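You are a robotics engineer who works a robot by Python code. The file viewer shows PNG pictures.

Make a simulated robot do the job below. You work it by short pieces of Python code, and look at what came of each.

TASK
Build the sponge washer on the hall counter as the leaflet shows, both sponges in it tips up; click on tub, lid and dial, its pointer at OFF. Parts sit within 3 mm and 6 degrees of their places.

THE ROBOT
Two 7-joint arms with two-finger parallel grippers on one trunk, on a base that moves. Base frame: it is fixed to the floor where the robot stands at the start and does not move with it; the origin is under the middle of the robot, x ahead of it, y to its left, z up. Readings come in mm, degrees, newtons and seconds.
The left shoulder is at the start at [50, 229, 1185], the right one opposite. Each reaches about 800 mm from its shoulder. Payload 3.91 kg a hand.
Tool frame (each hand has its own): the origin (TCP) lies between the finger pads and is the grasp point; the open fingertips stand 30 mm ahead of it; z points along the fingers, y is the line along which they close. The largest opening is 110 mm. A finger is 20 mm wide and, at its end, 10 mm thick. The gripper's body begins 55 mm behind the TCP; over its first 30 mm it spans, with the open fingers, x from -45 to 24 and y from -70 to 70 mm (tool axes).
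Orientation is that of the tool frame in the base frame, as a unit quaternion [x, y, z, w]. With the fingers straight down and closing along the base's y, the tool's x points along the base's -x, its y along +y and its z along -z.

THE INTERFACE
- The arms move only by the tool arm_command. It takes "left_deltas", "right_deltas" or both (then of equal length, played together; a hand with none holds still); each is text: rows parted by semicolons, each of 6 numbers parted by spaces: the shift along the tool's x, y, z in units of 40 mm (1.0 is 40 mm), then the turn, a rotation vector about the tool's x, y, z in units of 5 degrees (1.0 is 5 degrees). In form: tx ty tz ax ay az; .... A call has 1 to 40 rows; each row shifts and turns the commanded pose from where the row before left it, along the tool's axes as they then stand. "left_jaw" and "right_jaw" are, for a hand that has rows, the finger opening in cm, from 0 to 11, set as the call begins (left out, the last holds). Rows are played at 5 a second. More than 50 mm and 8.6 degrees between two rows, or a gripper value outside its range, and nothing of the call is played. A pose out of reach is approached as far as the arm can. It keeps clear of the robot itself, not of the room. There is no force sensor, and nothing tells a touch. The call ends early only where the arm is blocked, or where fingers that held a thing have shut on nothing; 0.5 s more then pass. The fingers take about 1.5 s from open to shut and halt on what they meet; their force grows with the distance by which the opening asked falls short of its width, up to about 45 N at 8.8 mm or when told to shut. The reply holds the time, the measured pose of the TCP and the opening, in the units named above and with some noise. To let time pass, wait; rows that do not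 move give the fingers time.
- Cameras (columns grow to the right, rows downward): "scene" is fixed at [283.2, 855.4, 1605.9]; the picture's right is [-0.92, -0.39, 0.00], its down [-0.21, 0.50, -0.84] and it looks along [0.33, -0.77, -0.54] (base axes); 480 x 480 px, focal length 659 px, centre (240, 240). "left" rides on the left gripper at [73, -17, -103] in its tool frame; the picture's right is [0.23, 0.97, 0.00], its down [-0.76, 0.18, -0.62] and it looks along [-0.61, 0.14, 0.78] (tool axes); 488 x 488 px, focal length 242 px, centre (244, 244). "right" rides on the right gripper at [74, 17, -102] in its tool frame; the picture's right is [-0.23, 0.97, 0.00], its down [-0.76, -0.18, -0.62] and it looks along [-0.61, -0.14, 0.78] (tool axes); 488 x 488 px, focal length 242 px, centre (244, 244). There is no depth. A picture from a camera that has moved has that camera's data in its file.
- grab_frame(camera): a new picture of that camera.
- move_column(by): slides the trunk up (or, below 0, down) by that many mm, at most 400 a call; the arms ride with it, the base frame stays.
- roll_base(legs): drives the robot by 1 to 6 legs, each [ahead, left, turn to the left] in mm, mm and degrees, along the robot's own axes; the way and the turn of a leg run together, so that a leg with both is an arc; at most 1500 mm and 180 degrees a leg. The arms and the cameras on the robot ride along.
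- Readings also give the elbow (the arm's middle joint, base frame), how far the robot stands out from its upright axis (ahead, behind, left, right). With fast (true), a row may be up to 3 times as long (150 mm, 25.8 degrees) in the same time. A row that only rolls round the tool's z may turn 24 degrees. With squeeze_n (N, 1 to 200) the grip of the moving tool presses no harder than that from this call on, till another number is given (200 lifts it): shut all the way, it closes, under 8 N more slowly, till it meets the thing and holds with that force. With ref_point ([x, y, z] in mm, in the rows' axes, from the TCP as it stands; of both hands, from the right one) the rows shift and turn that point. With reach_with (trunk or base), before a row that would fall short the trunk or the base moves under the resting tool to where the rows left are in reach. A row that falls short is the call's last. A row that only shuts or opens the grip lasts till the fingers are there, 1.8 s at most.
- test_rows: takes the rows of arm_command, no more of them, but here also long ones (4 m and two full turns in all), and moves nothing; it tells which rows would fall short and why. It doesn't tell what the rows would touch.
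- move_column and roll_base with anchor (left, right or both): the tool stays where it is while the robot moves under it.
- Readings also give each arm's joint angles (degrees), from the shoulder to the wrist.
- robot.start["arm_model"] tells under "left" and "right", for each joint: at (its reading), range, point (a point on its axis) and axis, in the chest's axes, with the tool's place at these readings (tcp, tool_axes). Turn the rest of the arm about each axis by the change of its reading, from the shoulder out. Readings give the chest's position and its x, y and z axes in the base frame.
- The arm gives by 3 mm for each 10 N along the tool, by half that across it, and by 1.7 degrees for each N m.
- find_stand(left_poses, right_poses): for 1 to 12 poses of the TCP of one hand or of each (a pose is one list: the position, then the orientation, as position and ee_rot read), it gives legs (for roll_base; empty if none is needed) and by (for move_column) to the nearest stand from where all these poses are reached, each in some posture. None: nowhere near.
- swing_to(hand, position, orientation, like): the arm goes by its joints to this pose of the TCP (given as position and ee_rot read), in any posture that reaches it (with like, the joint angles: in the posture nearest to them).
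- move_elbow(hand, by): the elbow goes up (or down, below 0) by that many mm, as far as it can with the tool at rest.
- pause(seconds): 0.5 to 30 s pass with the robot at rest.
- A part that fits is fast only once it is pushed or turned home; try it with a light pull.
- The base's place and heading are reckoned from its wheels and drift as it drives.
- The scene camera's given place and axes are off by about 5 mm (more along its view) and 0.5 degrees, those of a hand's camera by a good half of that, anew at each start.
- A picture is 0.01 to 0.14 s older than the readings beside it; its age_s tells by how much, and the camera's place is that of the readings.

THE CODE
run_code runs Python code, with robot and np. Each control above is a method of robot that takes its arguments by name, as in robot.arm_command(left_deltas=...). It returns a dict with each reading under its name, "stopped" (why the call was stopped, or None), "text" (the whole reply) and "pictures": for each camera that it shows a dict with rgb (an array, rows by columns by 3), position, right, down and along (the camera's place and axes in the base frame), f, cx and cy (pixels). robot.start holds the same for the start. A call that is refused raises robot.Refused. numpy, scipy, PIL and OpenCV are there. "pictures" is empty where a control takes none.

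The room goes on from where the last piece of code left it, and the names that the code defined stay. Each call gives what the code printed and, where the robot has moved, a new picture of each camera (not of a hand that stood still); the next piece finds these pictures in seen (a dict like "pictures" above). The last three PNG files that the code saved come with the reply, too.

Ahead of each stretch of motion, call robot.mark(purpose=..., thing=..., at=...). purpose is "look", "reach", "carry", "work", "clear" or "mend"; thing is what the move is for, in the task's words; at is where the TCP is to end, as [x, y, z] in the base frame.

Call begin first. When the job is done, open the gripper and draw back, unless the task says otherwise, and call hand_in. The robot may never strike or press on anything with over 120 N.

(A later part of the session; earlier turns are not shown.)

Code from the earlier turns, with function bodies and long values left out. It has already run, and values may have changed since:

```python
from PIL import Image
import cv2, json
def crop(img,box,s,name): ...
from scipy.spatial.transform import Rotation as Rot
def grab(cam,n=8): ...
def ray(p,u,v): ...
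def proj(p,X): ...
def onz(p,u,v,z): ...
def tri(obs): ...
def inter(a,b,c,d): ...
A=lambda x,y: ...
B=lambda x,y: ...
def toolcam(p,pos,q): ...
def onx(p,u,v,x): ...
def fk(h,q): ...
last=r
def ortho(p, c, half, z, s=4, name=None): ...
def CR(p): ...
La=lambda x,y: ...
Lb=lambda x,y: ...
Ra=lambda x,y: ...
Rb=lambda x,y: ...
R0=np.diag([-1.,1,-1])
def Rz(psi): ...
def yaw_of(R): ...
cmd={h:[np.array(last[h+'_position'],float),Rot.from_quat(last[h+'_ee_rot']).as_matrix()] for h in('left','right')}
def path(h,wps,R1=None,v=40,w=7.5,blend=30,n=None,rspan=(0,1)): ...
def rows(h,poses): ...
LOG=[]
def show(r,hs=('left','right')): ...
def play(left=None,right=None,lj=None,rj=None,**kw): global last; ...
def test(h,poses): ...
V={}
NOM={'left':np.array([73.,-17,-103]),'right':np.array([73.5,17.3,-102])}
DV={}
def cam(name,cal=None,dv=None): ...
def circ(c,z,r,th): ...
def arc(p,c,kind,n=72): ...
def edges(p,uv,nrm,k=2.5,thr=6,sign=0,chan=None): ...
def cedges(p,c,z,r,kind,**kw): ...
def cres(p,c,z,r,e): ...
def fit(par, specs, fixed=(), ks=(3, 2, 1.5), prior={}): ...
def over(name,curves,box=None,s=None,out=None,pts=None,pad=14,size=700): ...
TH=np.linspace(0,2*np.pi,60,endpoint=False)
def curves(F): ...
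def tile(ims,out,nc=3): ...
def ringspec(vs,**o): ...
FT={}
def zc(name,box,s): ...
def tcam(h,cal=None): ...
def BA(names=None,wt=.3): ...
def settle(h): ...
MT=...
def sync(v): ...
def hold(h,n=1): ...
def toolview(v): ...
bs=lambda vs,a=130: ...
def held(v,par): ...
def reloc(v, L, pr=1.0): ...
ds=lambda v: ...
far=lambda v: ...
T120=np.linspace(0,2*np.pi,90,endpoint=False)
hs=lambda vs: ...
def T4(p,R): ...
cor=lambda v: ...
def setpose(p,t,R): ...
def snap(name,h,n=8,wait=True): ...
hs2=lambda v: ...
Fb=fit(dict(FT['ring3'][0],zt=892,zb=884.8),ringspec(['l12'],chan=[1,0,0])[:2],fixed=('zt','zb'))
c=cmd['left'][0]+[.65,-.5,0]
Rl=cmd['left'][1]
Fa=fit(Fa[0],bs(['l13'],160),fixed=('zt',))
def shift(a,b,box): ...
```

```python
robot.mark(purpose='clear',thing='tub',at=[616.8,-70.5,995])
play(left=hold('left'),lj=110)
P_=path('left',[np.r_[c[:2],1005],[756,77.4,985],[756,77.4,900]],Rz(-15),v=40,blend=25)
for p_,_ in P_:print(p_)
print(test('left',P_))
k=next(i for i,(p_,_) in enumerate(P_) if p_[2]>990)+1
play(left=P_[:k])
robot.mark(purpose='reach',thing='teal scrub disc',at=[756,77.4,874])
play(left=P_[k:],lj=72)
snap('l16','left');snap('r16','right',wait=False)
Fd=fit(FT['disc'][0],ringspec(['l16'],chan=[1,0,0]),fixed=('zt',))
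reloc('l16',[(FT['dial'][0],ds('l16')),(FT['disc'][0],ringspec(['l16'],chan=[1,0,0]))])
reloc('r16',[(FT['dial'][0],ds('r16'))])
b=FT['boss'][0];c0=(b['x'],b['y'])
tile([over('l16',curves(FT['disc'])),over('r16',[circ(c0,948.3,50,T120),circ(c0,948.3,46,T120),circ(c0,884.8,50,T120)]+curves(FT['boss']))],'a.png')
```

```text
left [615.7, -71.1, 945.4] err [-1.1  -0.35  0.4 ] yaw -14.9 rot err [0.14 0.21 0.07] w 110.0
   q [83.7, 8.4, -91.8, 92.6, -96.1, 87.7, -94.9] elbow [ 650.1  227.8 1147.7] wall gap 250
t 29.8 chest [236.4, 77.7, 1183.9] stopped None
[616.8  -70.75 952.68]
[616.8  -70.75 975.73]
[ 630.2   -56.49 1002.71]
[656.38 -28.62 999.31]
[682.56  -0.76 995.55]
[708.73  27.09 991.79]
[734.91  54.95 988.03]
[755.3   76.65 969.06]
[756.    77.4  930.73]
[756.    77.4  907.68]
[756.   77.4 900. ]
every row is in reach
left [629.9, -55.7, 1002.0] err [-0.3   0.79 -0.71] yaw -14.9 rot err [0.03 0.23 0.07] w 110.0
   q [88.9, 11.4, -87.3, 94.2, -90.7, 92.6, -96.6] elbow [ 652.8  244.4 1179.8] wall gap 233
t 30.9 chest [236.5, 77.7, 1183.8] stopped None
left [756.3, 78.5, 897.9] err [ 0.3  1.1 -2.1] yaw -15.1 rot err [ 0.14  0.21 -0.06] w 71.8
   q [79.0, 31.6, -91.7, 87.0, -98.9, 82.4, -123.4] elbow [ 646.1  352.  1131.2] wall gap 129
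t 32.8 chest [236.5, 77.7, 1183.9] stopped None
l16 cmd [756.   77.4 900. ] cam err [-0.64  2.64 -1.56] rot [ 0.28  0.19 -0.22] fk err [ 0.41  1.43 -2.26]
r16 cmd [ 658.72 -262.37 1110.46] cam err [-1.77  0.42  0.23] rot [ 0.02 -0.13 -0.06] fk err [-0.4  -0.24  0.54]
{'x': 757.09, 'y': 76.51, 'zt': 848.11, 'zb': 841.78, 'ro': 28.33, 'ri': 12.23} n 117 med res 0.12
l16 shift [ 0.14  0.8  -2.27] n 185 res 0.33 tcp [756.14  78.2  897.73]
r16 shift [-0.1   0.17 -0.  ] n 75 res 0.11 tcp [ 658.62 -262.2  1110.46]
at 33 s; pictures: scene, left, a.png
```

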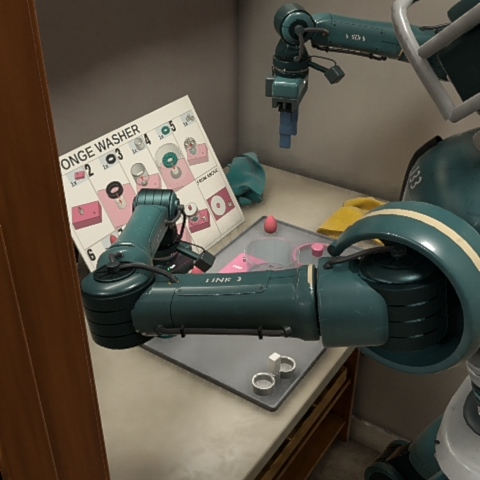

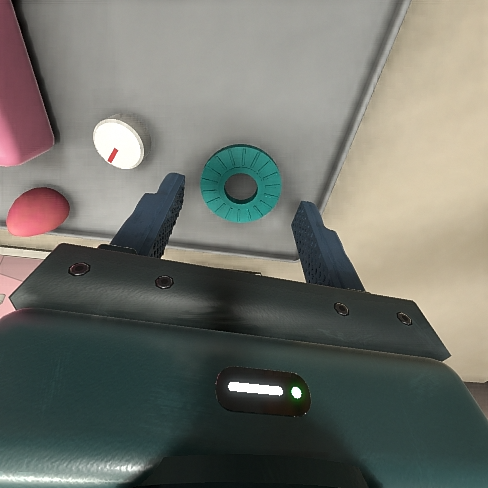

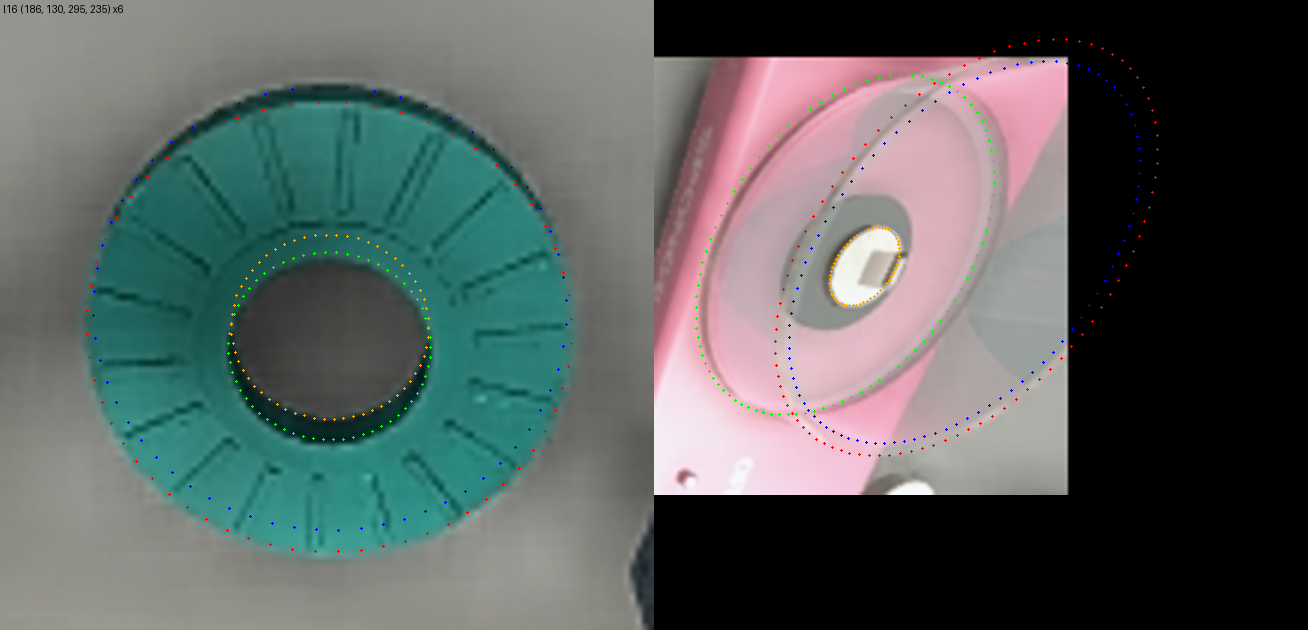

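```python
CH=np.array([237.3,79,1185]);Cx=Rot.from_euler('z',-15.6,degrees=True).as_matrix()
def fkw(h,r=None):
    f=fk(h,(r or last)[h+'_joint angles']);return Cx@f[0]+CH,Rot.from_matrix(Cx@f[1]).as_matrix()
def snap(name,h,n=8,wait=True):
    if wait:settle(h)
    p=grab(h,n);p['h']=h
    if h!='scene':
        R=CR(p)@MT[h].T;t=p['position']-R@NOM[h];p['w']=last[h+'_gripper_width'];p['read']=(t,R);p['cmd']=list(cmd[h])
        ft,fR=fkw(h);Rm=Rot.from_matrix([R,fR,Rot.from_quat(last[h+'_ee_rot']).as_matrix()]).mean().as_matrix()
        print(name,'cmd',cmd[h][0],'fk err',ft-cmd[h][0],'cam err',t-cmd[h][0],'yaw %.2f'%yaw_of(Rm),'tilt',np.degrees(Rm[:2,2]))
        setpose(p,.8*ft+.2*t,Rm)
    V[name]=p;DV.pop(name,None);return p
snap('l16','left')
for v,i in[('l9',9),('l10',10),('l11',11),('l12',12),('l13',13),('l14',14),('l15',15),('r4',2),('r7',5),('r8',6)]:
    h=V[v]['h'];ft,fR=fkw(h,LOG[i][1]);print(v,ft-V[v]['tcp']);setpose(V[v],ft,Rot.from_matrix([fR,V[v]['R']]).mean().as_matrix());DV.pop(v,None)
def dsp(vs): return [s for v in vs for s in[(v,'zt','ro','far',dict(sign=1,chan=[1,-.5,-.5])),(v,'zb','ro','near',dict(sign=1,chan=[1,0,0])),(v,'zh','ri','near',dict(sign=-1,chan=[1,-.5,-.5])),(v,'zb','ri',[(-180,-125),(125,180)],dict(sign=-1,chan=[1,0,0]))]]
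FT['disc']=fit(dict(FT['disc'][0],zh=850),dsp(['l1','r1','r6','r7','r8','r9','l16']))
FT['dial']=fit(FT['dial'][0],FT['dial'][1]+ds('l16'))
FT['boss']=fit(FT['boss'][0],FT['boss'][1]+bs(['l12','l13','l14'],160))
FT['ring3']=fit(FT['ring3'][0],FT['ring3'][1]+ringspec(['l12'],chan=[1,0,0])[:2]+ringspec(['l14'],chan=[1,0,0])[:2])
FT['hole']=fit(dict(x=631,y=99.4,zt=854,zb=850,r=11.7),sum([hs2(v) for v in['l1','r1','l9','l10']],[]))
BA()
for n in FT: FT[n]=fit(FT[n][0],FT[n][1],ks=(1.5,))
BA()
b=FT['boss'][0];c0=(b['x'],b['y'])
over('l14',[circ(c0,948.3,50,T120),circ(c0,948.3,46,T120)],out='a.png',box=(130,100,350,290),s=6);
```

```text
l16 cmd [756.   77.4 900. ] fk err [ 0.43  1.48 -2.26] cam err [-0.64  2.64 -1.56] yaw -15.14 tilt [-0.21  0.22]
l9 [0.58 0.19 0.54]
l10 [-0.4  -0.1  -0.01]
l11 [-0.07 -0.13 -0.01]
l12 [-0.99  0.56  0.4 ]
l13 [-0.23  0.46  1.24]
l14 [-0.03 -0.54  7.5 ]
l15 [-0.46  1.05 -1.75]
r4 [ 0.05 -0.76  0.03]
r7 [-0.12  0.19  0.85]
r8 [ 0.2  -0.35  1.08]
{'x': 756.2, 'y': 77.64, 'zt': 848.17, 'zb': 843.19, 'ro': 27.98, 'ri': 11.4, 'zh': 849.41} n 766 med res 0.13
{'x': 722.25, 'y': 8.48, 'zt': 857.47, 'r': 14.2} n 545 med res 0.24
{'x': 616.26, 'y': -70.1, 'zt': 901.99, 'r': 11.1} n 409 med res 0.24
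{'x': 616.13, 'y': -70.62, 'zt': 893.01, 'zb': 885.16, 'ro': 19.74} n 216 med res 0.30
{'x': 631.35, 'y': 99.58, 'zt': 853.18, 'zb': 850.09, 'r': 11.62} n 228 med res 0.13
finger res [-0.21  0.2  -0.24  0.39  0.06 -0.05 -0.18 -0.18  0.2  -0.03  0.32 -0.64
 -0.53  0.19  0.12 -0.26  0.24 -0.04  0.27  0.2  -0.07  0.45] half width 9.62599301184265
ring {'x': 720.24, 'y': -213.44, 'zt': 850.25, 'zb': 842.88, 'ro': 19.79, 'ri': 11.64} 0.13
dial {'x': 722.2, 'y': 8.43, 'zt': 857.94, 'r': 14.14} 0.16
boss {'x': 616.35, 'y': -70.22, 'zt': 901.87, 'r': 11.1} 0.14
disc {'x': 756.08, 'y': 77.66, 'zt': 848.57, 'zb': 843.51, 'ro': 27.99, 'ri': 11.47, 'zh': 849.85} 0.10
hole {'x': 631.11, 'y': 99.46, 'zt': 853.77, 'zb': 850.39, 'r': 11.63} 0.14
ring2 {'x': 665.39, 'y': -216.74, 'zt': 849.86, 'zb': 842.67, 'ro': 19.85, 'ri': 11.5} 0.10
ring3 {'x': 615.99, 'y': -70.52, 'zt': 892.85, 'zb': 885.31, 'ro': 19.93} 0.15
pin [ 686.22 -111.98  893.07] [-0.38  0.2   0.22  0.09  0.14 -0.94 -0.02  0.31]
off [691.13 -88.44 885.08] [ 0.05 -0.06 -0.04  0.14  0.01 -0.02]
{'left': array([ 0.14,  1.45, -2.09, -0.12, -0.1 , -0.03]), 'right': array([ 0.04,  1.35, -0.43, -0.06,  0.22,  0.16]), 'scene': array([0., 0., 0., 0., 0., 0.])} sd [0.21 0.21 0.27 0.06 0.05 0.04 0.19 0.18 0.24 0.05 0.05 0.04]
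{'l1': [-0.0, -0.1, 0.1], 'l10': [0.1, -0.2, 0.0], 'l12': [0.1, -0.2, -0.1], 'l13': [-0.0, -0.2, 0.0], 'l14': [-0.3, 0.8, -0.1], 'l16': [0.2, -0.7, 0.2], 'l3': [-0.0, 0.1, -0.1], 'l9': [-0.3, 0.1, -0.2], 'r1': [0.2, -0.3, 0.2], 'r2': [-0.6, 0.6, -0.3], 'r3': [0.8, -0.6, -0.2], 'r4': [-0.0, 0.0, 0.3], 'r6': [0.4, 0.0, -0.1], 'r7': [-0.1, 0.0, 0.1], 'r8': [-0.5, 0.7, -0.1], 'r9': [0.0, 0.0, 0.2]}
{'x': 720.24, 'y': -213.45, 'zt': 850.23, 'zb': 842.9, 'ro': 19.8, 'ri': 11.64} n 351 med res 0.12
{'x': 722.19, 'y': 8.43, 'zt': 857.93, 'r': 14.14} n 548 med res 0.13
{'x': 616.34, 'y': -70.23, 'zt': 901.92, 'r': 11.09} n 433 med res 0.13
{'x': 756.08, 'y': 77.67, 'zt': 848.56, 'zb': 843.5, 'ro': 28.01, 'ri': 11.48, 'zh': 849.84} n 771 med res 0.12
{'x': 631.12, 'y': 99.46, 'zt': 853.78, 'zb': 850.33, 'r': 11.65} n 228 med res 0.13
{'x': 665.39, 'y': -216.74, 'zt': 849.86, 'zb': 842.66, 'ro': 19.85, 'ri': 11.5} n 350 med res 0.12
{'x': 615.97, 'y': -70.51, 'zt': 892.88, 'zb': 885.39, 'ro': 19.94} n 216 med res 0.14
finger res [-0.21  0.19 -0.24  0.38  0.06 -0.06 -0.18 -0.18  0.2  -0.04  0.32 -0.65
 -0.53  0.18  0.12 -0.24  0.23 -0.02  0.27  0.22 -0.07  0.47] half width 9.625628588742762
ring {'x': 720.22, 'y': -213.44, 'zt': 850.31, 'zb': 842.97, 'ro': 19.8, 'ri': 11.64} 0.13
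dial {'x': 722.2, 'y': 8.42, 'zt': 857.94, 'r': 14.14} 0.13
boss {'x': 616.33, 'y': -70.23, 'zt': 901.9, 'r': 11.09} 0.12
disc {'x': 756.07, 'y': 77.64, 'zt': 848.58, 'zb': 843.51, 'ro': 28.0, 'ri': 11.48, 'zh': 849.87} 0.12
hole {'x': 631.12, 'y': 99.44, 'zt': 853.79, 'zb': 850.31, 'r': 11.66} 0.13
ring2 {'x': 665.38, 'y': -216.73, 'zt': 849.91, 'zb': 842.72, 'ro': 19.84, 'ri': 11.49} 0.12
ring3 {'x': 615.97, 'y': -70.48, 'zt': 892.77, 'zb': 885.43, 'ro': 19.97} 0.14
pin [ 686.22 -111.99  893.1 ] [-0.38  0.2   0.22  0.1   0.13 -0.95 -0.02  0.31]
off [691.13 -88.45 885.11] [ 0.05 -0.06 -0.03  0.14  0.   -0.02]
{'left': array([ 0.16,  1.46, -2.08, -0.13, -0.11, -0.04]), 'right': array([ 0.03,  1.35, -0.44, -0.06,  0.22,  0.16]), 'scene': array([-0.,  0.,  0., -0.,  0.,  0.])} sd [0.21 0.21 0.27 0.06 0.05 0.04 0.19 0.18 0.24 0.05 0.05 0.04]
{'l1': [-0.0, -0.1, 0.1], 'l10': [0.1, -0.2, 0.0], 'l12': [0.1, -0.2, -0.1], 'l13': [-0.0, -0.2, 0.0], 'l14': [-0.4, 0.9, -0.2], 'l16': [0.2, -0.8, 0.2], 'l3': [-0.0, 0.1, -0.1], 'l9': [-0.3, 0.1, -0.2], 'r1': [0.2, -0.3, 0.2], 'r2': [-0.6, 0.5, -0.3], 'r3': [0.8, -0.6, -0.2], 'r4': [-0.0, 0.0, 0.3], 'r6': [0.4, -0.0, -0.1], 'r7': [-0.1, 0.0, 0.1], 'r8': [-0.5, 0.8, -0.1], 'r9': [0.0, 0.0, 0.2]}
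at 33 s; pictures: a.png
```

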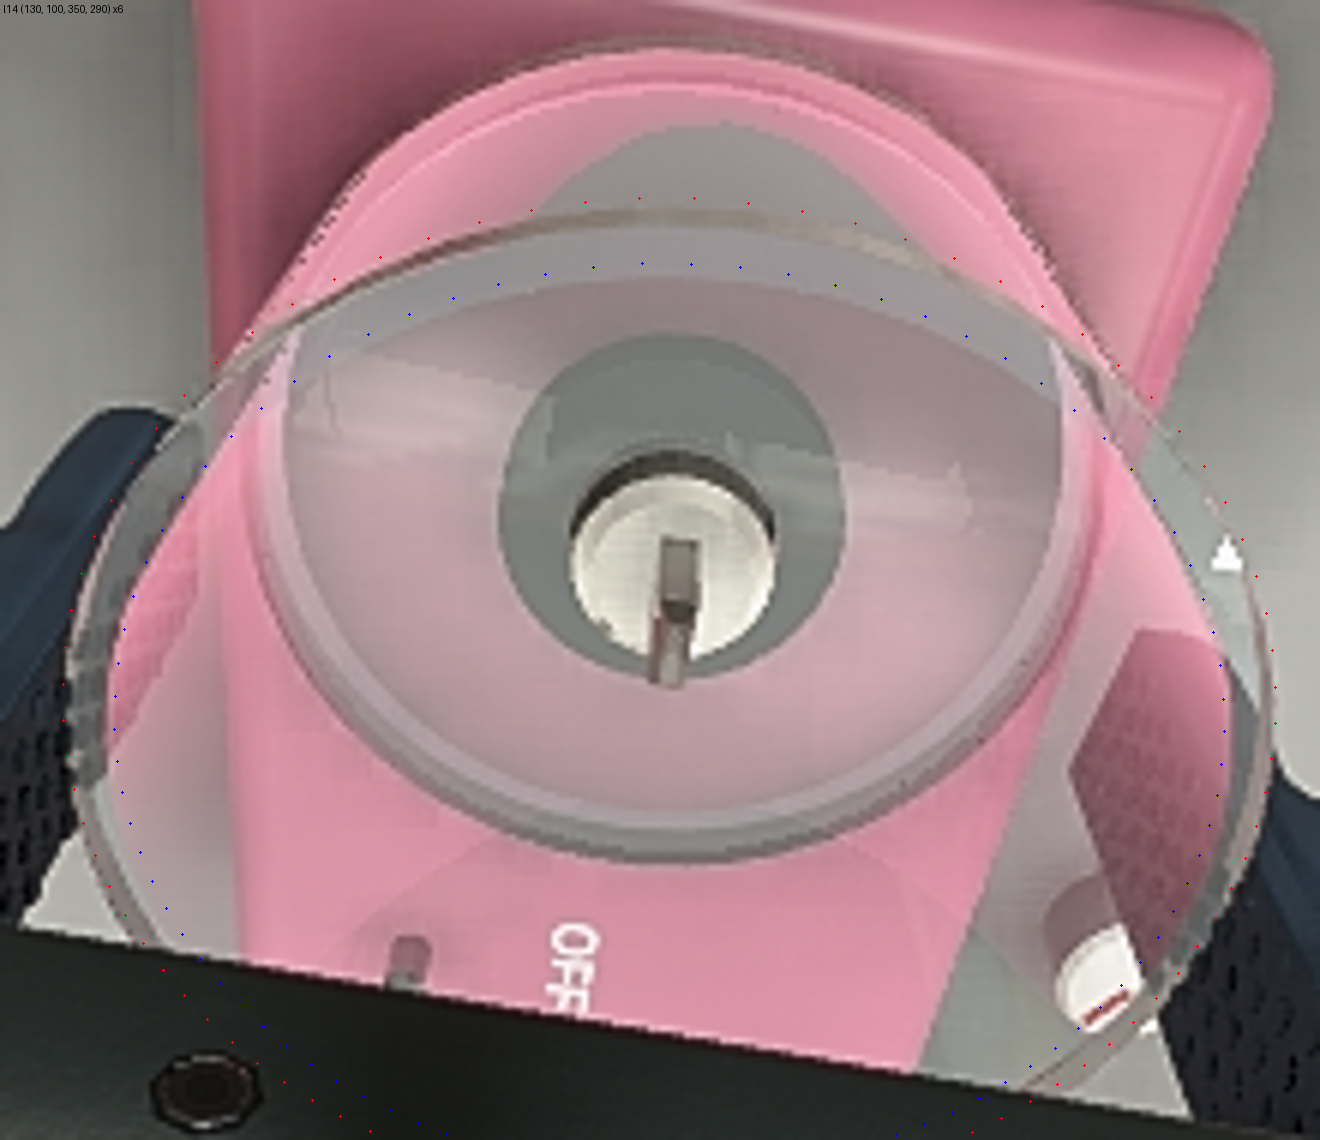

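```python
def true(v): return V[v]['tcp']+DV.get(v,0)
d=FT['disc'][0]
tgt=cmd['left'][0]+np.array([d['x'],d['y'],874.4])-true('l16');print(tgt)
play(left=path('left',[tgt],v=10))
snap('l17','left')
t=reloc('l17',[(FT['dial'][0],ds('l17')),(FT['disc'][0],dsp(['l17']))],pr=2)
if np.hypot(t[0]-d['x'],t[1]-d['y'])<1.5 and t[2]<875.6:
    play(left=hold('left'),lj=0,squeeze_n=15)
    snap('l18','left')
    dz=t[2]
    Fd=fit(dict(x=0,y=0,zt=d['zt']-dz,zb=d['zb']-dz,zh=d['zh']-dz,ro=28,ri=11.5),dsp([toolview('l18')]),fixed=('zt',))
    over('l18t',curves(Fd),out='a.png')
```

```text
[755.64  76.69 876.28]
left [755.3, 74.9, 876.5] err [-0.34 -1.79  0.22] yaw -14.9 rot err [0.13 0.1  0.05] w 71.8
   q [77.5, 30.5, -93.6, 85.3, -99.9, 79.6, -123.5] elbow [ 646.1  347.  1124.5] wall gap 134
t 34.2 chest [236.8, 78.3, 1185.9] stopped None
l17 cmd [755.64  76.69 876.28] fk err [-0.24 -0.61 -1.61] cam err [-0.6   0.12  0.18] yaw -15.11 tilt [-0.2   0.17]
l17 shift [ 0.43 -0.35  1.76] n 187 res 0.15 tcp [755.76  75.88 876.78]
at 34 s; pictures: scene, left
```

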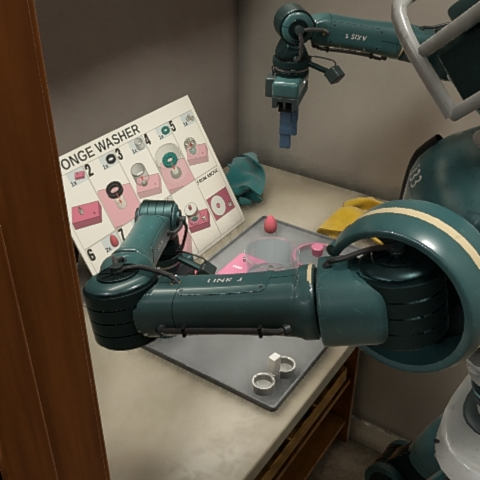

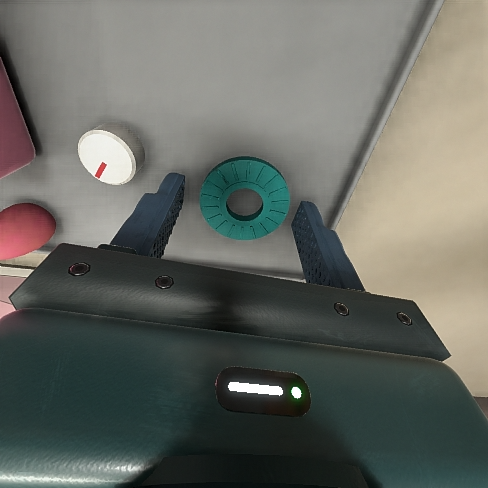

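```python
play(left=path('left',[cmd['left'][0]+[.3,1.4,-2.4]],n=1))
snap('l17','left')
t=reloc('l17',[(FT['dial'][0],ds('l17')),(FT['disc'][0],dsp(['l17']))],pr=1)
if np.hypot(t[0]-d['x'],t[1]-d['y'])<1.5 and t[2]<875.4:
    play(left=hold('left'),lj=0,squeeze_n=15)
    snap('l18','left')
    dz=t[2]
    Fd=fit(dict(x=0,y=0,zt=d['zt']-dz,zb=d['zb']-dz,zh=d['zh']-dz,ro=28,ri=11.5),dsp([toolview('l18')]),fixed=('zt',))
    over('l18t',curves(Fd),out='a.png')
```

```text
left [756.4, 77.1, 874.7] err [ 0.46 -0.99  0.82] yaw -15.1 rot err [ 0.03  0.23 -0.06] w 71.8
   q [77.4, 30.7, -93.6, 85.2, -100.0, 79.3, -123.8] elbow [ 645.   347.9 1124.7] wall gap 133
t 34.7 chest [236.7, 78.4, 1186.0] stopped None
l17 cmd [755.94  78.09 873.88] fk err [ 0.85 -0.8  -0.15] cam err [-0.45 -0.07  0.52] yaw -15.18 tilt [-0.2   0.05]
l17 shift [-0.14 -0.04  1.64] n 187 res 0.13 tcp [756.39  77.4  875.5 ]
at 35 s; pictures: scene
```

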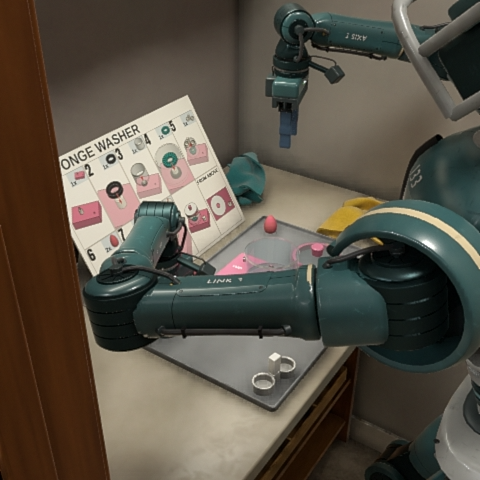

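```python
play(left=hold('left'),lj=0,squeeze_n=15)
snap('l18','left')
t=reloc('l18',[(FT['dial'][0],ds('l18'))],pr=.3)
dz=875.2
Fd=fit(dict(x=0,y=0,zt=d['zt']-dz,zb=d['zb']-dz,zh=d['zh']-dz,ro=28,ri=11.5),dsp([toolview('l18')]),fixed=('zt',))
over('l18t',curves(Fd),out='a.png',pad=25,size=900);
```

```text
left [756.4, 77.2, 874.6] err [ 0.46 -0.89  0.72] yaw -15.2 rot err [-0.   -0.   -0.17] w 55.4
   q [77.4, 30.8, -93.6, 85.4, -100.2, 79.2, -123.7] elbow [ 645.9  349.7 1125.6] wall gap 131
t 36.3 chest [236.7, 78.3, 1185.9] stopped None
l18 cmd [755.94  78.09 873.88] fk err [ 0.93 -0.67 -0.02] cam err [ 0.22 -0.67  1.36] yaw -15.19 tilt [0.03 0.01]
l18 shift [-0.6  0.7  2.3] n 75 res 0.11 tcp [756.13  78.12 876.44]
{'x': -0.44, 'y': 0.09, 'zt': -26.62, 'zb': -32.06, 'zh': -25.37, 'ro': 28.02, 'ri': 11.58} n 118 med res 0.09
at 36 s; pictures: scene, left, a.png
```

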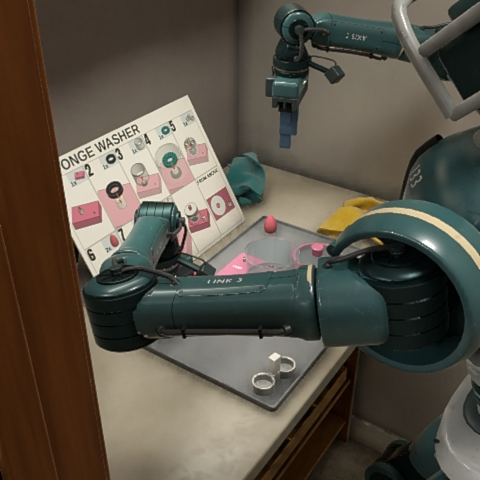

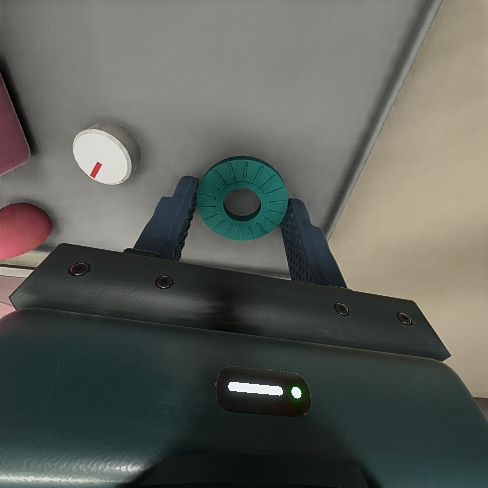

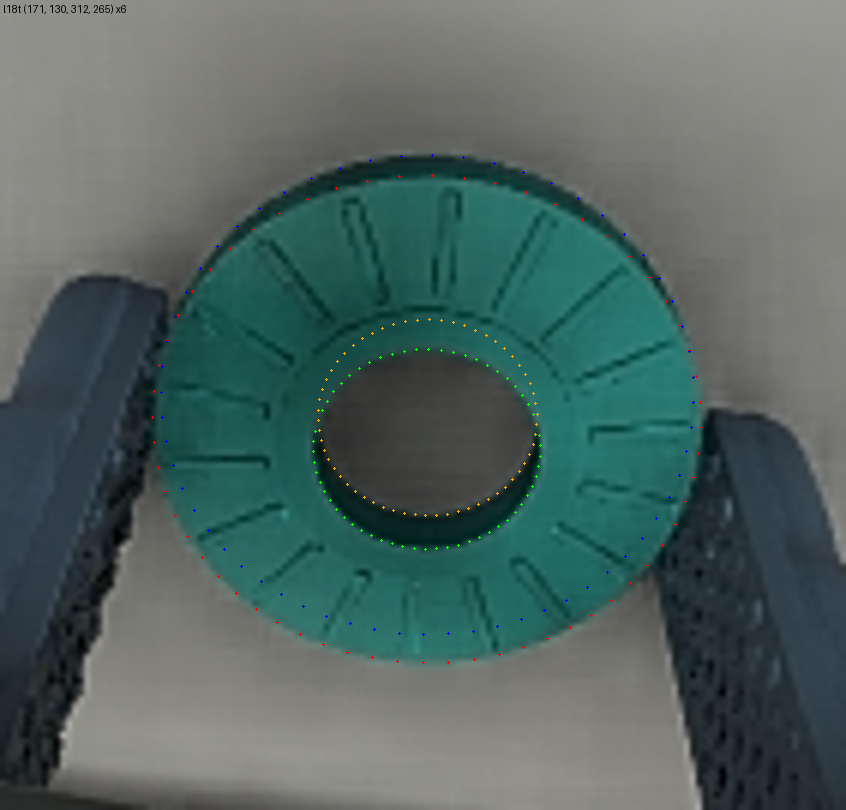

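```python
robot.mark(purpose='carry',thing='teal scrub disc',at=[616.6,-70.4,928])
c=np.array([617.3,-70.8])
P_=path('left',[np.r_[cmd['left'][0][:2],1005],np.r_[c,1008],np.r_[c,976]],v=34,blend=30)
P_=path('left',[np.r_[cmd['left'][0][:2],960],[690,8,1008],np.r_[c,1008],np.r_[c,976]],v=32,blend=28)
play(left=P_)
snap('l19','left')
Fd=fit(Fd[0],dsp([toolview('l19')])[:3],fixed=('zt','zb','zh'))
t=reloc('l19',[(FT['dial'][0],ds('l19')),(FT['ring3'][0],ringspec(['l19'],chan=[1,0,0])[1:2])],pr=2)
H=held('l19',Fd[0])
over('l19',[circ(c0,949.3,50,T120),circ(c0,949.3,46,T120)]+curves(FT['boss'])+curves(FT['ring3'])+[H(-26.6,28),H(-32,11.6)]+curves(FT['dial']),out='a.png',size=1300);
```

```text
left [617.7, -70.4, 975.5] err [ 0.4  0.4 -0.5] yaw -15.2 rot err [-0.   -0.   -0.17] w 55.3
   q [86.2, 8.7, -89.4, 93.4, -93.8, 90.2, -94.8] elbow [ 651.8  229.9 1166.6] wall gap 248
t 39.3 chest [236.8, 78.3, 1185.9] stopped None
l19 cmd [617.3 -70.8 976. ] fk err [ 0.72  1.03 -1.29] cam err [-1.6   0.89  0.83] yaw -15.16 tilt [-0.   -0.04]
{'x': -0.48, 'y': 0.1, 'zt': -26.62, 'zb': -32.06, 'zh': -25.37, 'ro': 27.97, 'ri': 11.7} n 94 med res 0.12
l19 shift [ 0.32 -0.47  0.1 ] n 38 res 0.11 tcp [617.87 -70.27 975.23]
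at 39 s; pictures: scene, left, a.png
```

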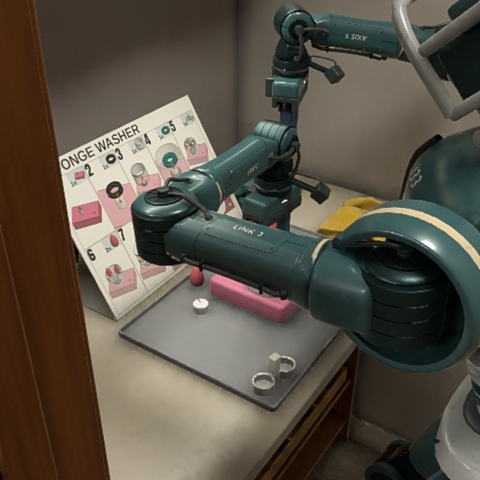

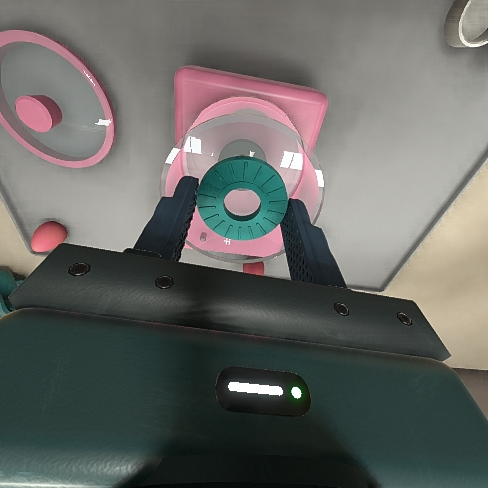

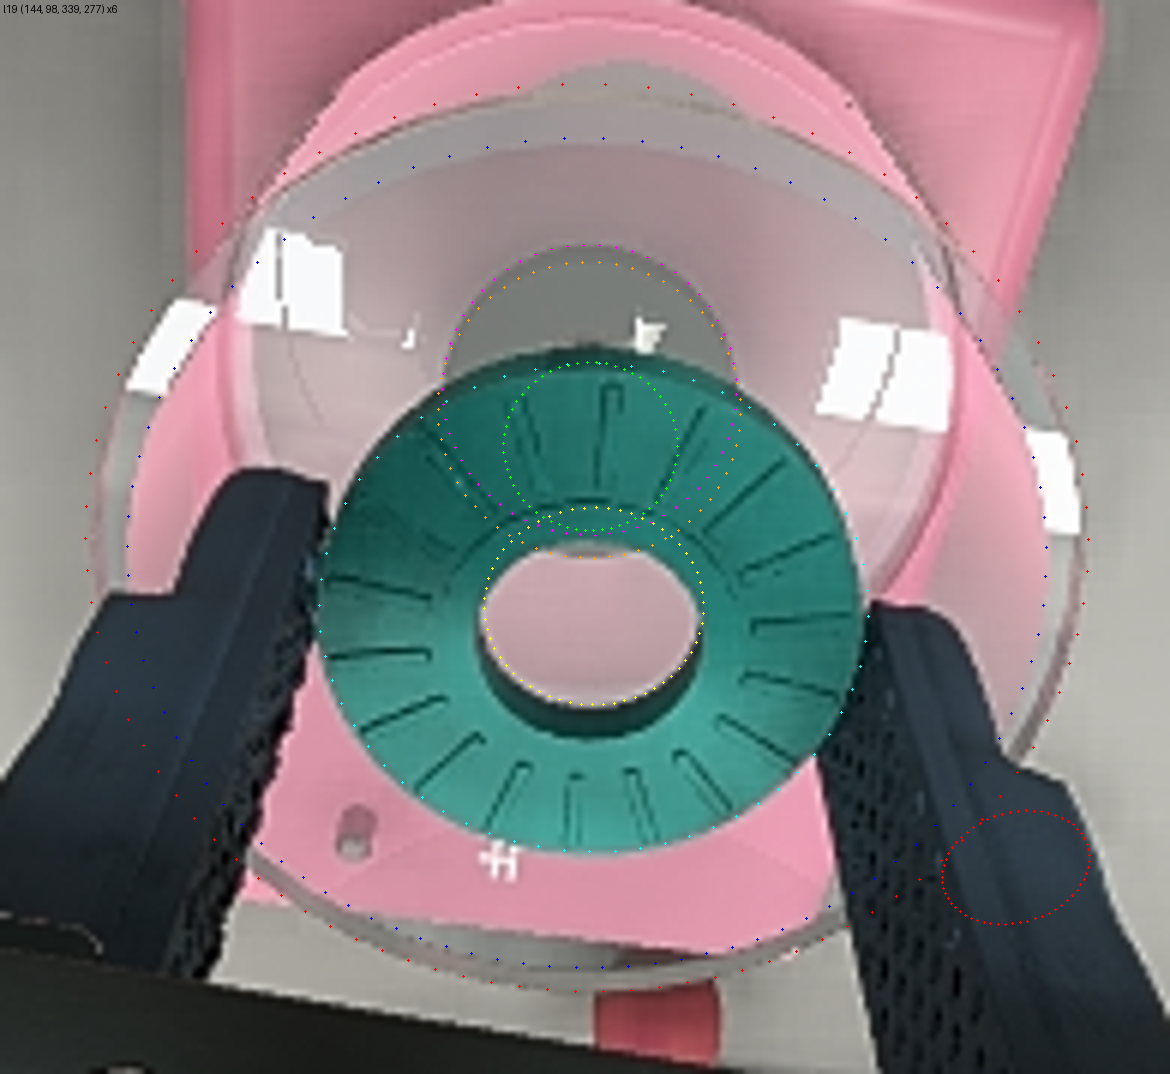

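```python
c=c+[-.8,0]
play(left=path('left',[np.r_[c,939]],v=11))
snap('l20','left')
Fd=fit(Fd[0],dsp([toolview('l20')])[:3],fixed=('zt','zb','zh'))
Fa=fit(FT['boss'][0],[('l20','zt','r',[(-165,-95),(95,165)],dict(sign=-1,chan=[0,1,0]))],fixed=('zt','r'))
H=held('l20',Fd[0]);print('disc hole',H(-32,11.6).mean(0))
over('l20',curves(Fa)+[H(-26.6,28),H(-32,11.6)],out='a.png',size=1000);
```

```text
left [615.8, -71.1, 939.2] err [-0.7 -0.3  0.2] yaw -15.2 rot err [-0.   -0.   -0.17] w 55.3
   q [82.9, 8.3, -92.3, 92.3, -97.2, 87.0, -95.2] elbow [ 647.9  225.9 1147.4] wall gap 252
t 41.0 chest [236.8, 78.3, 1185.9] stopped None
l20 cmd [616.5 -70.8 939. ] fk err [ 1.13 -0.   -1.34] cam err [-0.84  1.32 -0.13] yaw -15.22 tilt [0.01 0.05]
{'x': -0.46, 'y': 0.09, 'zt': -26.62, 'zb': -32.06, 'zh': -25.37, 'ro': 27.99, 'ri': 11.65} n 94 med res 0.12
{'x': 615.19, 'y': -70.77, 'zt': 901.9, 'r': 11.09} n 18 med res 0.12
disc hole [616.82 -70.3  905.9 ]
at 41 s; pictures: scene, left, a.png
```

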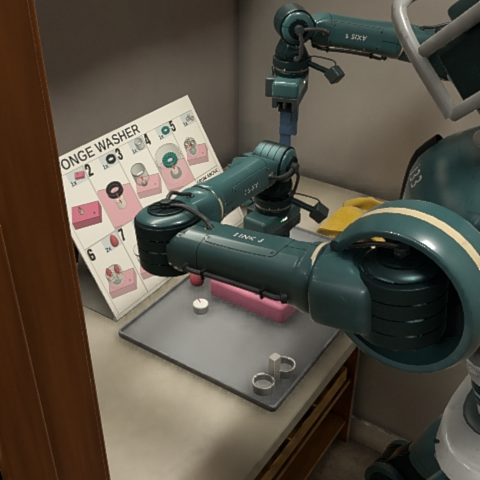

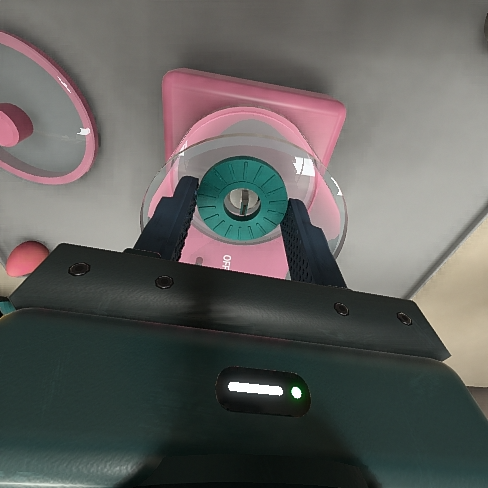

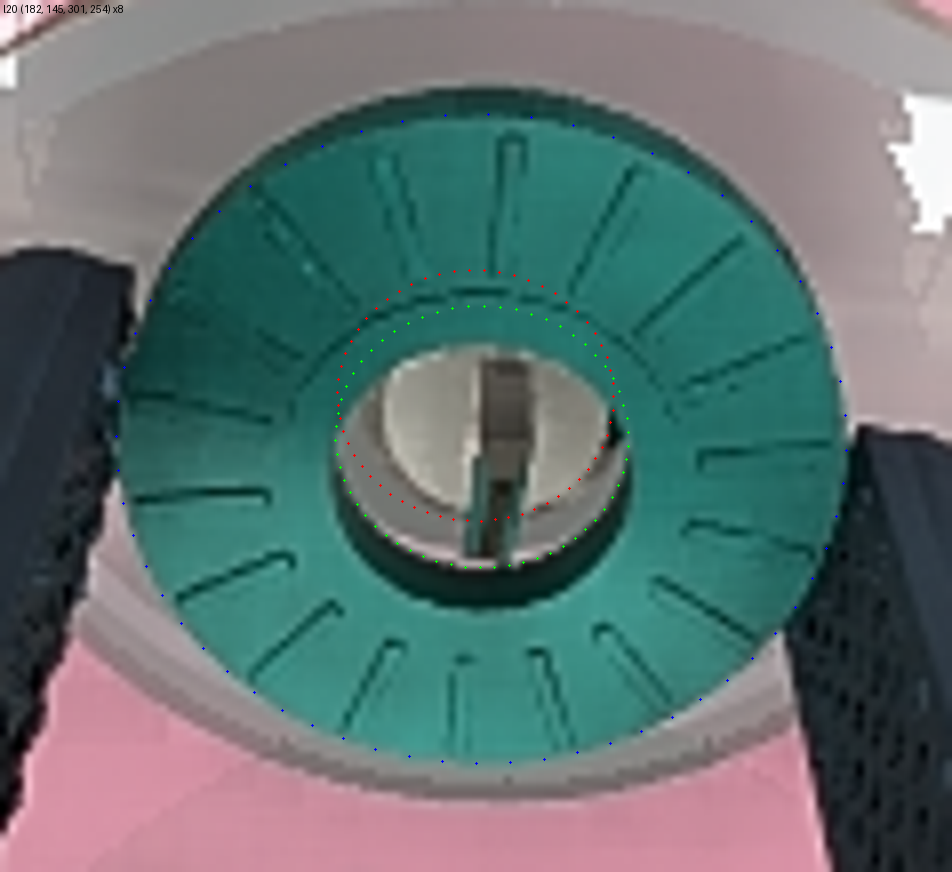

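```python
rim=lambda vs,a=[(-125,125)]:[(v,'z','r',a,dict(thr=2)) for v in vs]
FT['rim']=fit(dict(x=616.3,y=-70.2,z=949.5,r=46),rim(['l14'],[(-75,75)])+rim(['l19'],[(-95,95)]))
reloc('l20',[(FT['rim'][0],rim(['l20'],[(-85,85)]))],pr=1)
DV['l20']=np.array([-.5,-1.7,.8])
ff=[('l20','zt','r',[(-160,-95),(95,160)],dict(sign=1,thr=3))]
t=reloc('l20',[(FT['rim'][0],rim(['l20'],[(-85,85)]))],pr=1)
Fa=fit(FT['boss'][0],ff,fixed=('zt','r'),ks=(1.5,1.5))
def held(v,par): 
    p=V[v];return lambda z,r: true(v)+circ((par['x'],par['y']),z,r,TH)@(p['R']@R0).T
H=held('l20',Fd[0]);print('disc hole',H(-32,11.6).mean(0))
tile([over('l20',curves(FT['boss'])+[H(-32,11.6)],size=700),over('l20',curves(FT['rim']),size=900)],'a.png');
```

```text
{'x': 616.09, 'y': -70.22, 'z': 950.91, 'r': 45.68} n 68 med res 0.23
l20 shift [ 0.51 -0.96  0.6 ] n 33 res 0.26 tcp [617.74 -71.49 938.5 ]
l20 shift [ 0.51 -0.96  0.6 ] n 33 res 0.26 tcp [617.74 -71.49 938.5 ]
{'x': 616.24, 'y': -70.21, 'zt': 901.9, 'r': 11.09} n 24 med res 0.19
disc hole [617.33 -71.26 906.5 ]
at 41 s; pictures: a.png
```

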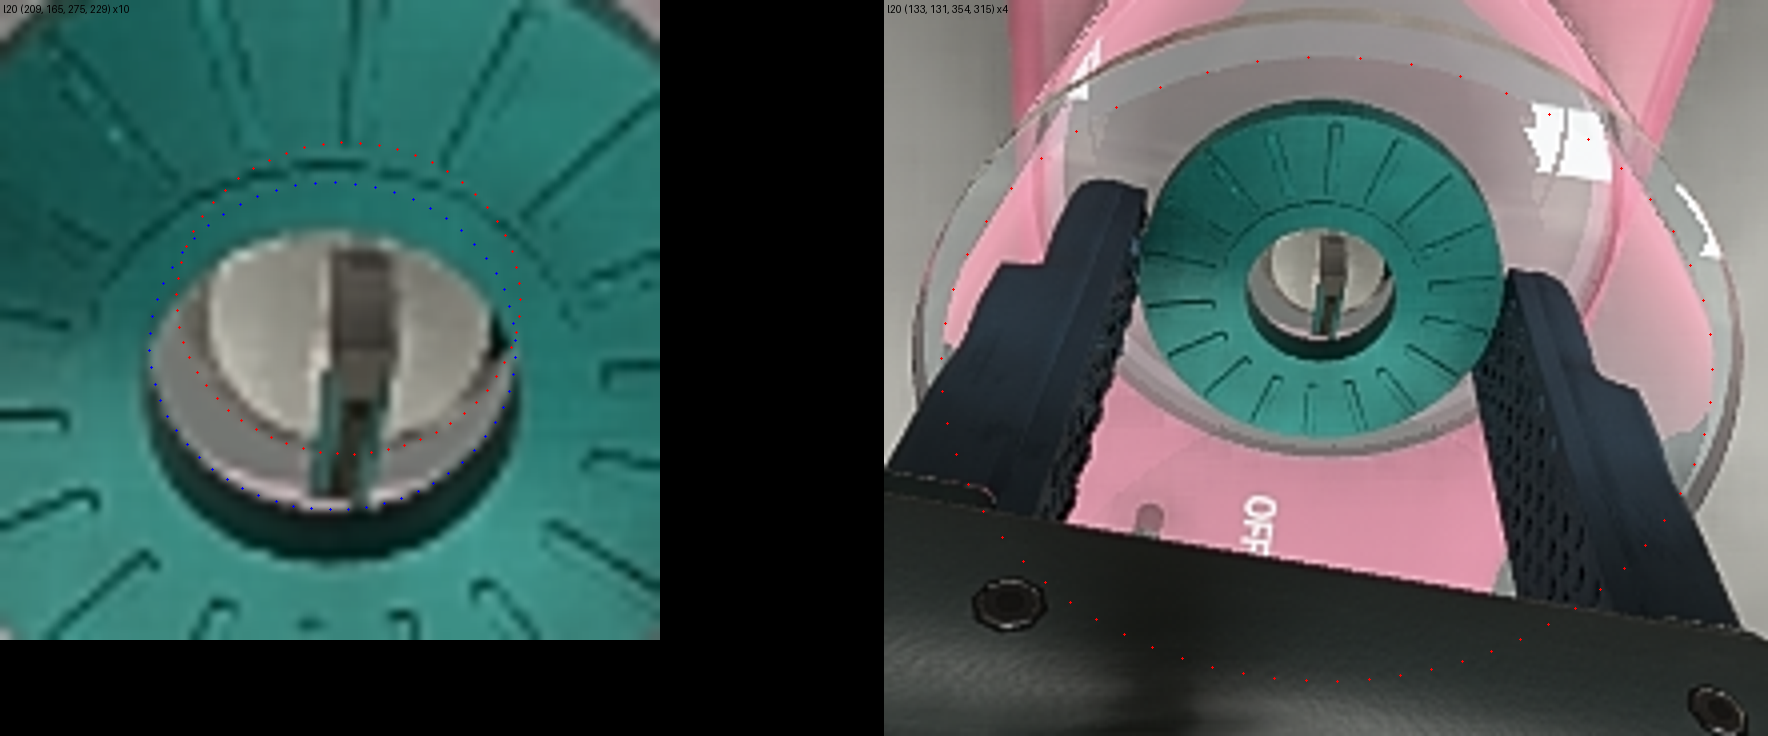

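```python
c=c+[-1.0,1.05];Rl=cmd['left'][1]
play(left=[(np.r_[c,z],Rl) for z in(938.3,936.5,934,931,928.6)])
snap('l21','left')
Fd2=fit(Fd[0],dsp([toolview('l21')])[:2],fixed=('zt','zb','zh','ri'))
t=reloc('l21',[(FT['rim'][0],rim(['l21'],[(-75,75)])),(FT['boss'][0],bs(['l21'],160))],pr=1)
H=held('l21',Fd2[0]);print('disc hole',H(-32,11.6).mean(0))
over('l21',curves(FT['boss'])+[H(-26.6,28)]+curves(FT['rim']),size=1200,out='a.png');
```

```text
left [615.9, -70.1, 930.1] err [ 0.4  -0.35  1.5 ] yaw -15.2 rot err [-0.   -0.   -0.17] w 55.3
   q [82.1, 8.3, -93.1, 92.3, -98.1, 86.1, -95.1] elbow [ 646.9  228.6 1140.9] wall gap 250
t 42.4 chest [236.6, 78.5, 1185.9] stopped None
l21 cmd [615.5  -69.75 928.6 ] fk err [ 0.95 -0.59 -0.34] cam err [-1.35  0.31  1.64] yaw -15.23 tilt [ 0.04 -0.05]
{'x': -0.39, 'y': 0.13, 'zt': -26.62, 'zb': -32.06, 'zh': -25.37, 'ro': 28.0, 'ri': 11.65} n 60 med res 0.09
l21 shift [-0.15 -0.43  1.32] n 85 res 0.34 tcp [615.84 -70.59 929.98]
disc hole [615.53 -70.4  897.98]
at 42 s; pictures: scene, left, a.png
```

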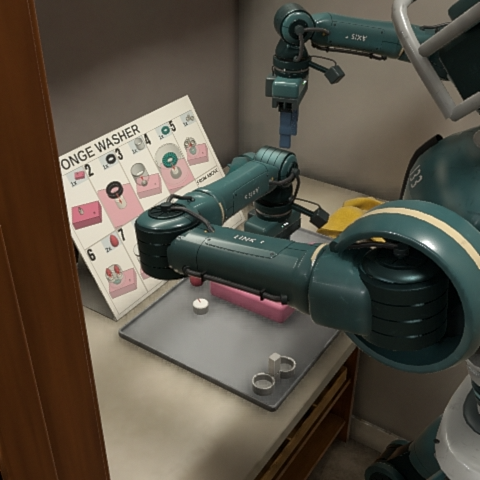

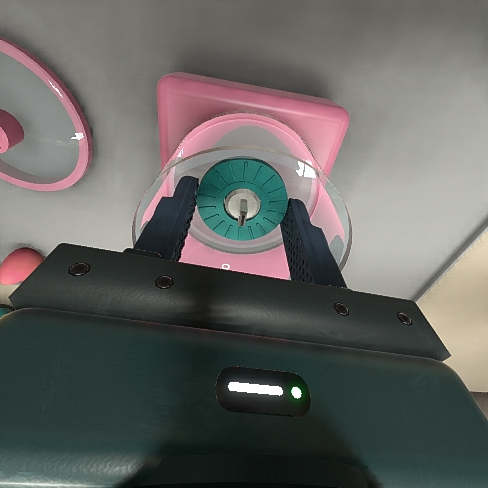

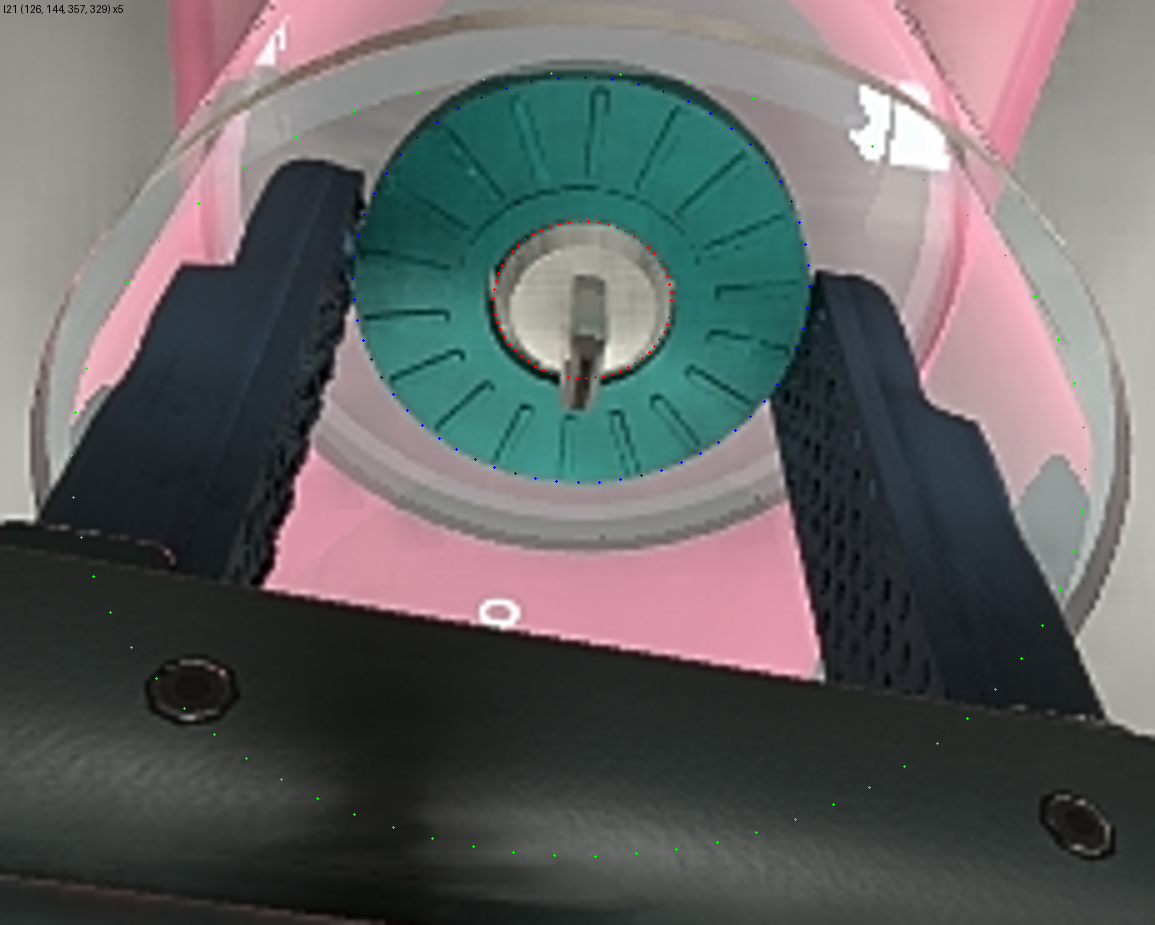

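```python
cs=lambda vs:[s for v in vs for s in[(v,'z','ro','all',dict(sign=-1)),(v,'z','ri','all',dict(sign=1))]]
FT['cupA']=fit(dict(x=547.5,y=146,z=858.5,ro=17.5,ri=15),cs(['l1','r1','l9','l10']))
FT['cupB']=fit(dict(x=529,y=97,z=858.5,ro=17.5,ri=15),cs(['l1','r1','l9','l10','l19']))
a_,b_=FT['cupA'][0],FT['cupB'][0]
print('centre',(a_['x']+b_['x'])/2,(a_['y']+b_['y'])/2,'dist',np.hypot(a_['x']-b_['x'],a_['y']-b_['y']),'dir',np.degrees(np.arctan2(a_['y']-b_['y'],a_['x']-b_['x'])))
cv=curves(FT['cupA'])+curves(FT['cupB'])
tile([over('r1',cv,size=700,pad=6),over('l9',cv,box=(195,0,355,75),s=4),over('l10',cv,box=(190,0,390,80),s=4),zc('s0',(245,345,305,400),10)],'a.png',2)
# base edges for the heading
def line_fit(v,P0,P1,z,k=3,**o):
    p=cam(v);X=np.c_[np.linspace(P0,P1,40),np.full(40,z)]
    for kk in(k,1.5):
        uv=proj(p,X);tg=uv[-1]-uv[0];n=np.tile(np.array([tg[1],-tg[0]])/np.linalg.norm(tg),(40,1))
        E,ok=edges(p,uv,n,k=kk,**o);W=np.array([onz(p,*e,z) for e in E[ok]])[:,:2]
        vx,vy,x0,y0=cv2.fitLine(W.astype(np.float32),cv2.DIST_HUBER,.2,.001,.001).ravel()
        dd=np.array([vx,vy]);X[:,:2]=[x0,y0]+((X[:,:2]-[x0,y0])@dd)[:,None]*dd
    print(v,'angle %.2f'%np.degrees(np.arctan(vy/vx)),'n',ok.sum(),X[0],X[-1]);return X
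for v,a,b in[('l1',(51,45),(80,155)),('r6',(160,85),(197,185)),('r6',(332,30),(334,215)),('r1',(344,112),(346,165)),('r2',(310,141),(420,115)),('r9',(340,156),(400,162))]:
    line_fit(v,onz(cam(v),*a,881)[:2],onz(cam(v),*b,881)[:2],881,chan=[1,-1,0])
tile([Image.fromarray(ortho(cam(v),c0,14,917,s=14)) for v in['r6','r7','r8','l12','l13','l14','l1','l21','r9']],'b.png')
```

```text
{'x': 547.2, 'y': 146.61, 'z': 857.07, 'ro': 17.57, 'ri': 15.51} n 393 med res 0.42
{'x': 529.01, 'y': 97.86, 'z': 856.81, 'ro': 17.66, 'ri': 15.85} n 347 med res 0.33
centre 538.1082679877472 122.23675159093685 dist 52.03212914257183 dir 69.53584411848703
l1 angle -10.91 n 40 [ 563.71 -115.92  881.  ] [ 692.25 -140.7   881.  ]
r6 angle -10.86 n 40 [ 560.25 -115.27  881.  ] [ 630.03 -128.65  881.  ]
r6 angle -10.67 n 40 [580.57  -7.55 881.  ] [707.14 -31.39 881.  ]
r1 angle -10.72 n 40 [583.23  -7.2  881.  ] [670.59 -23.74 881.  ]
r2 angle 79.33 n 40 [ 707.48 -132.81  881.  ] [724.74 -41.15 881.  ]
r9 angle 79.38 n 40 [ 708.16 -132.76  881.  ] [723.97 -48.44 881.  ]
at 42 s; pictures: a.png, b.png
```

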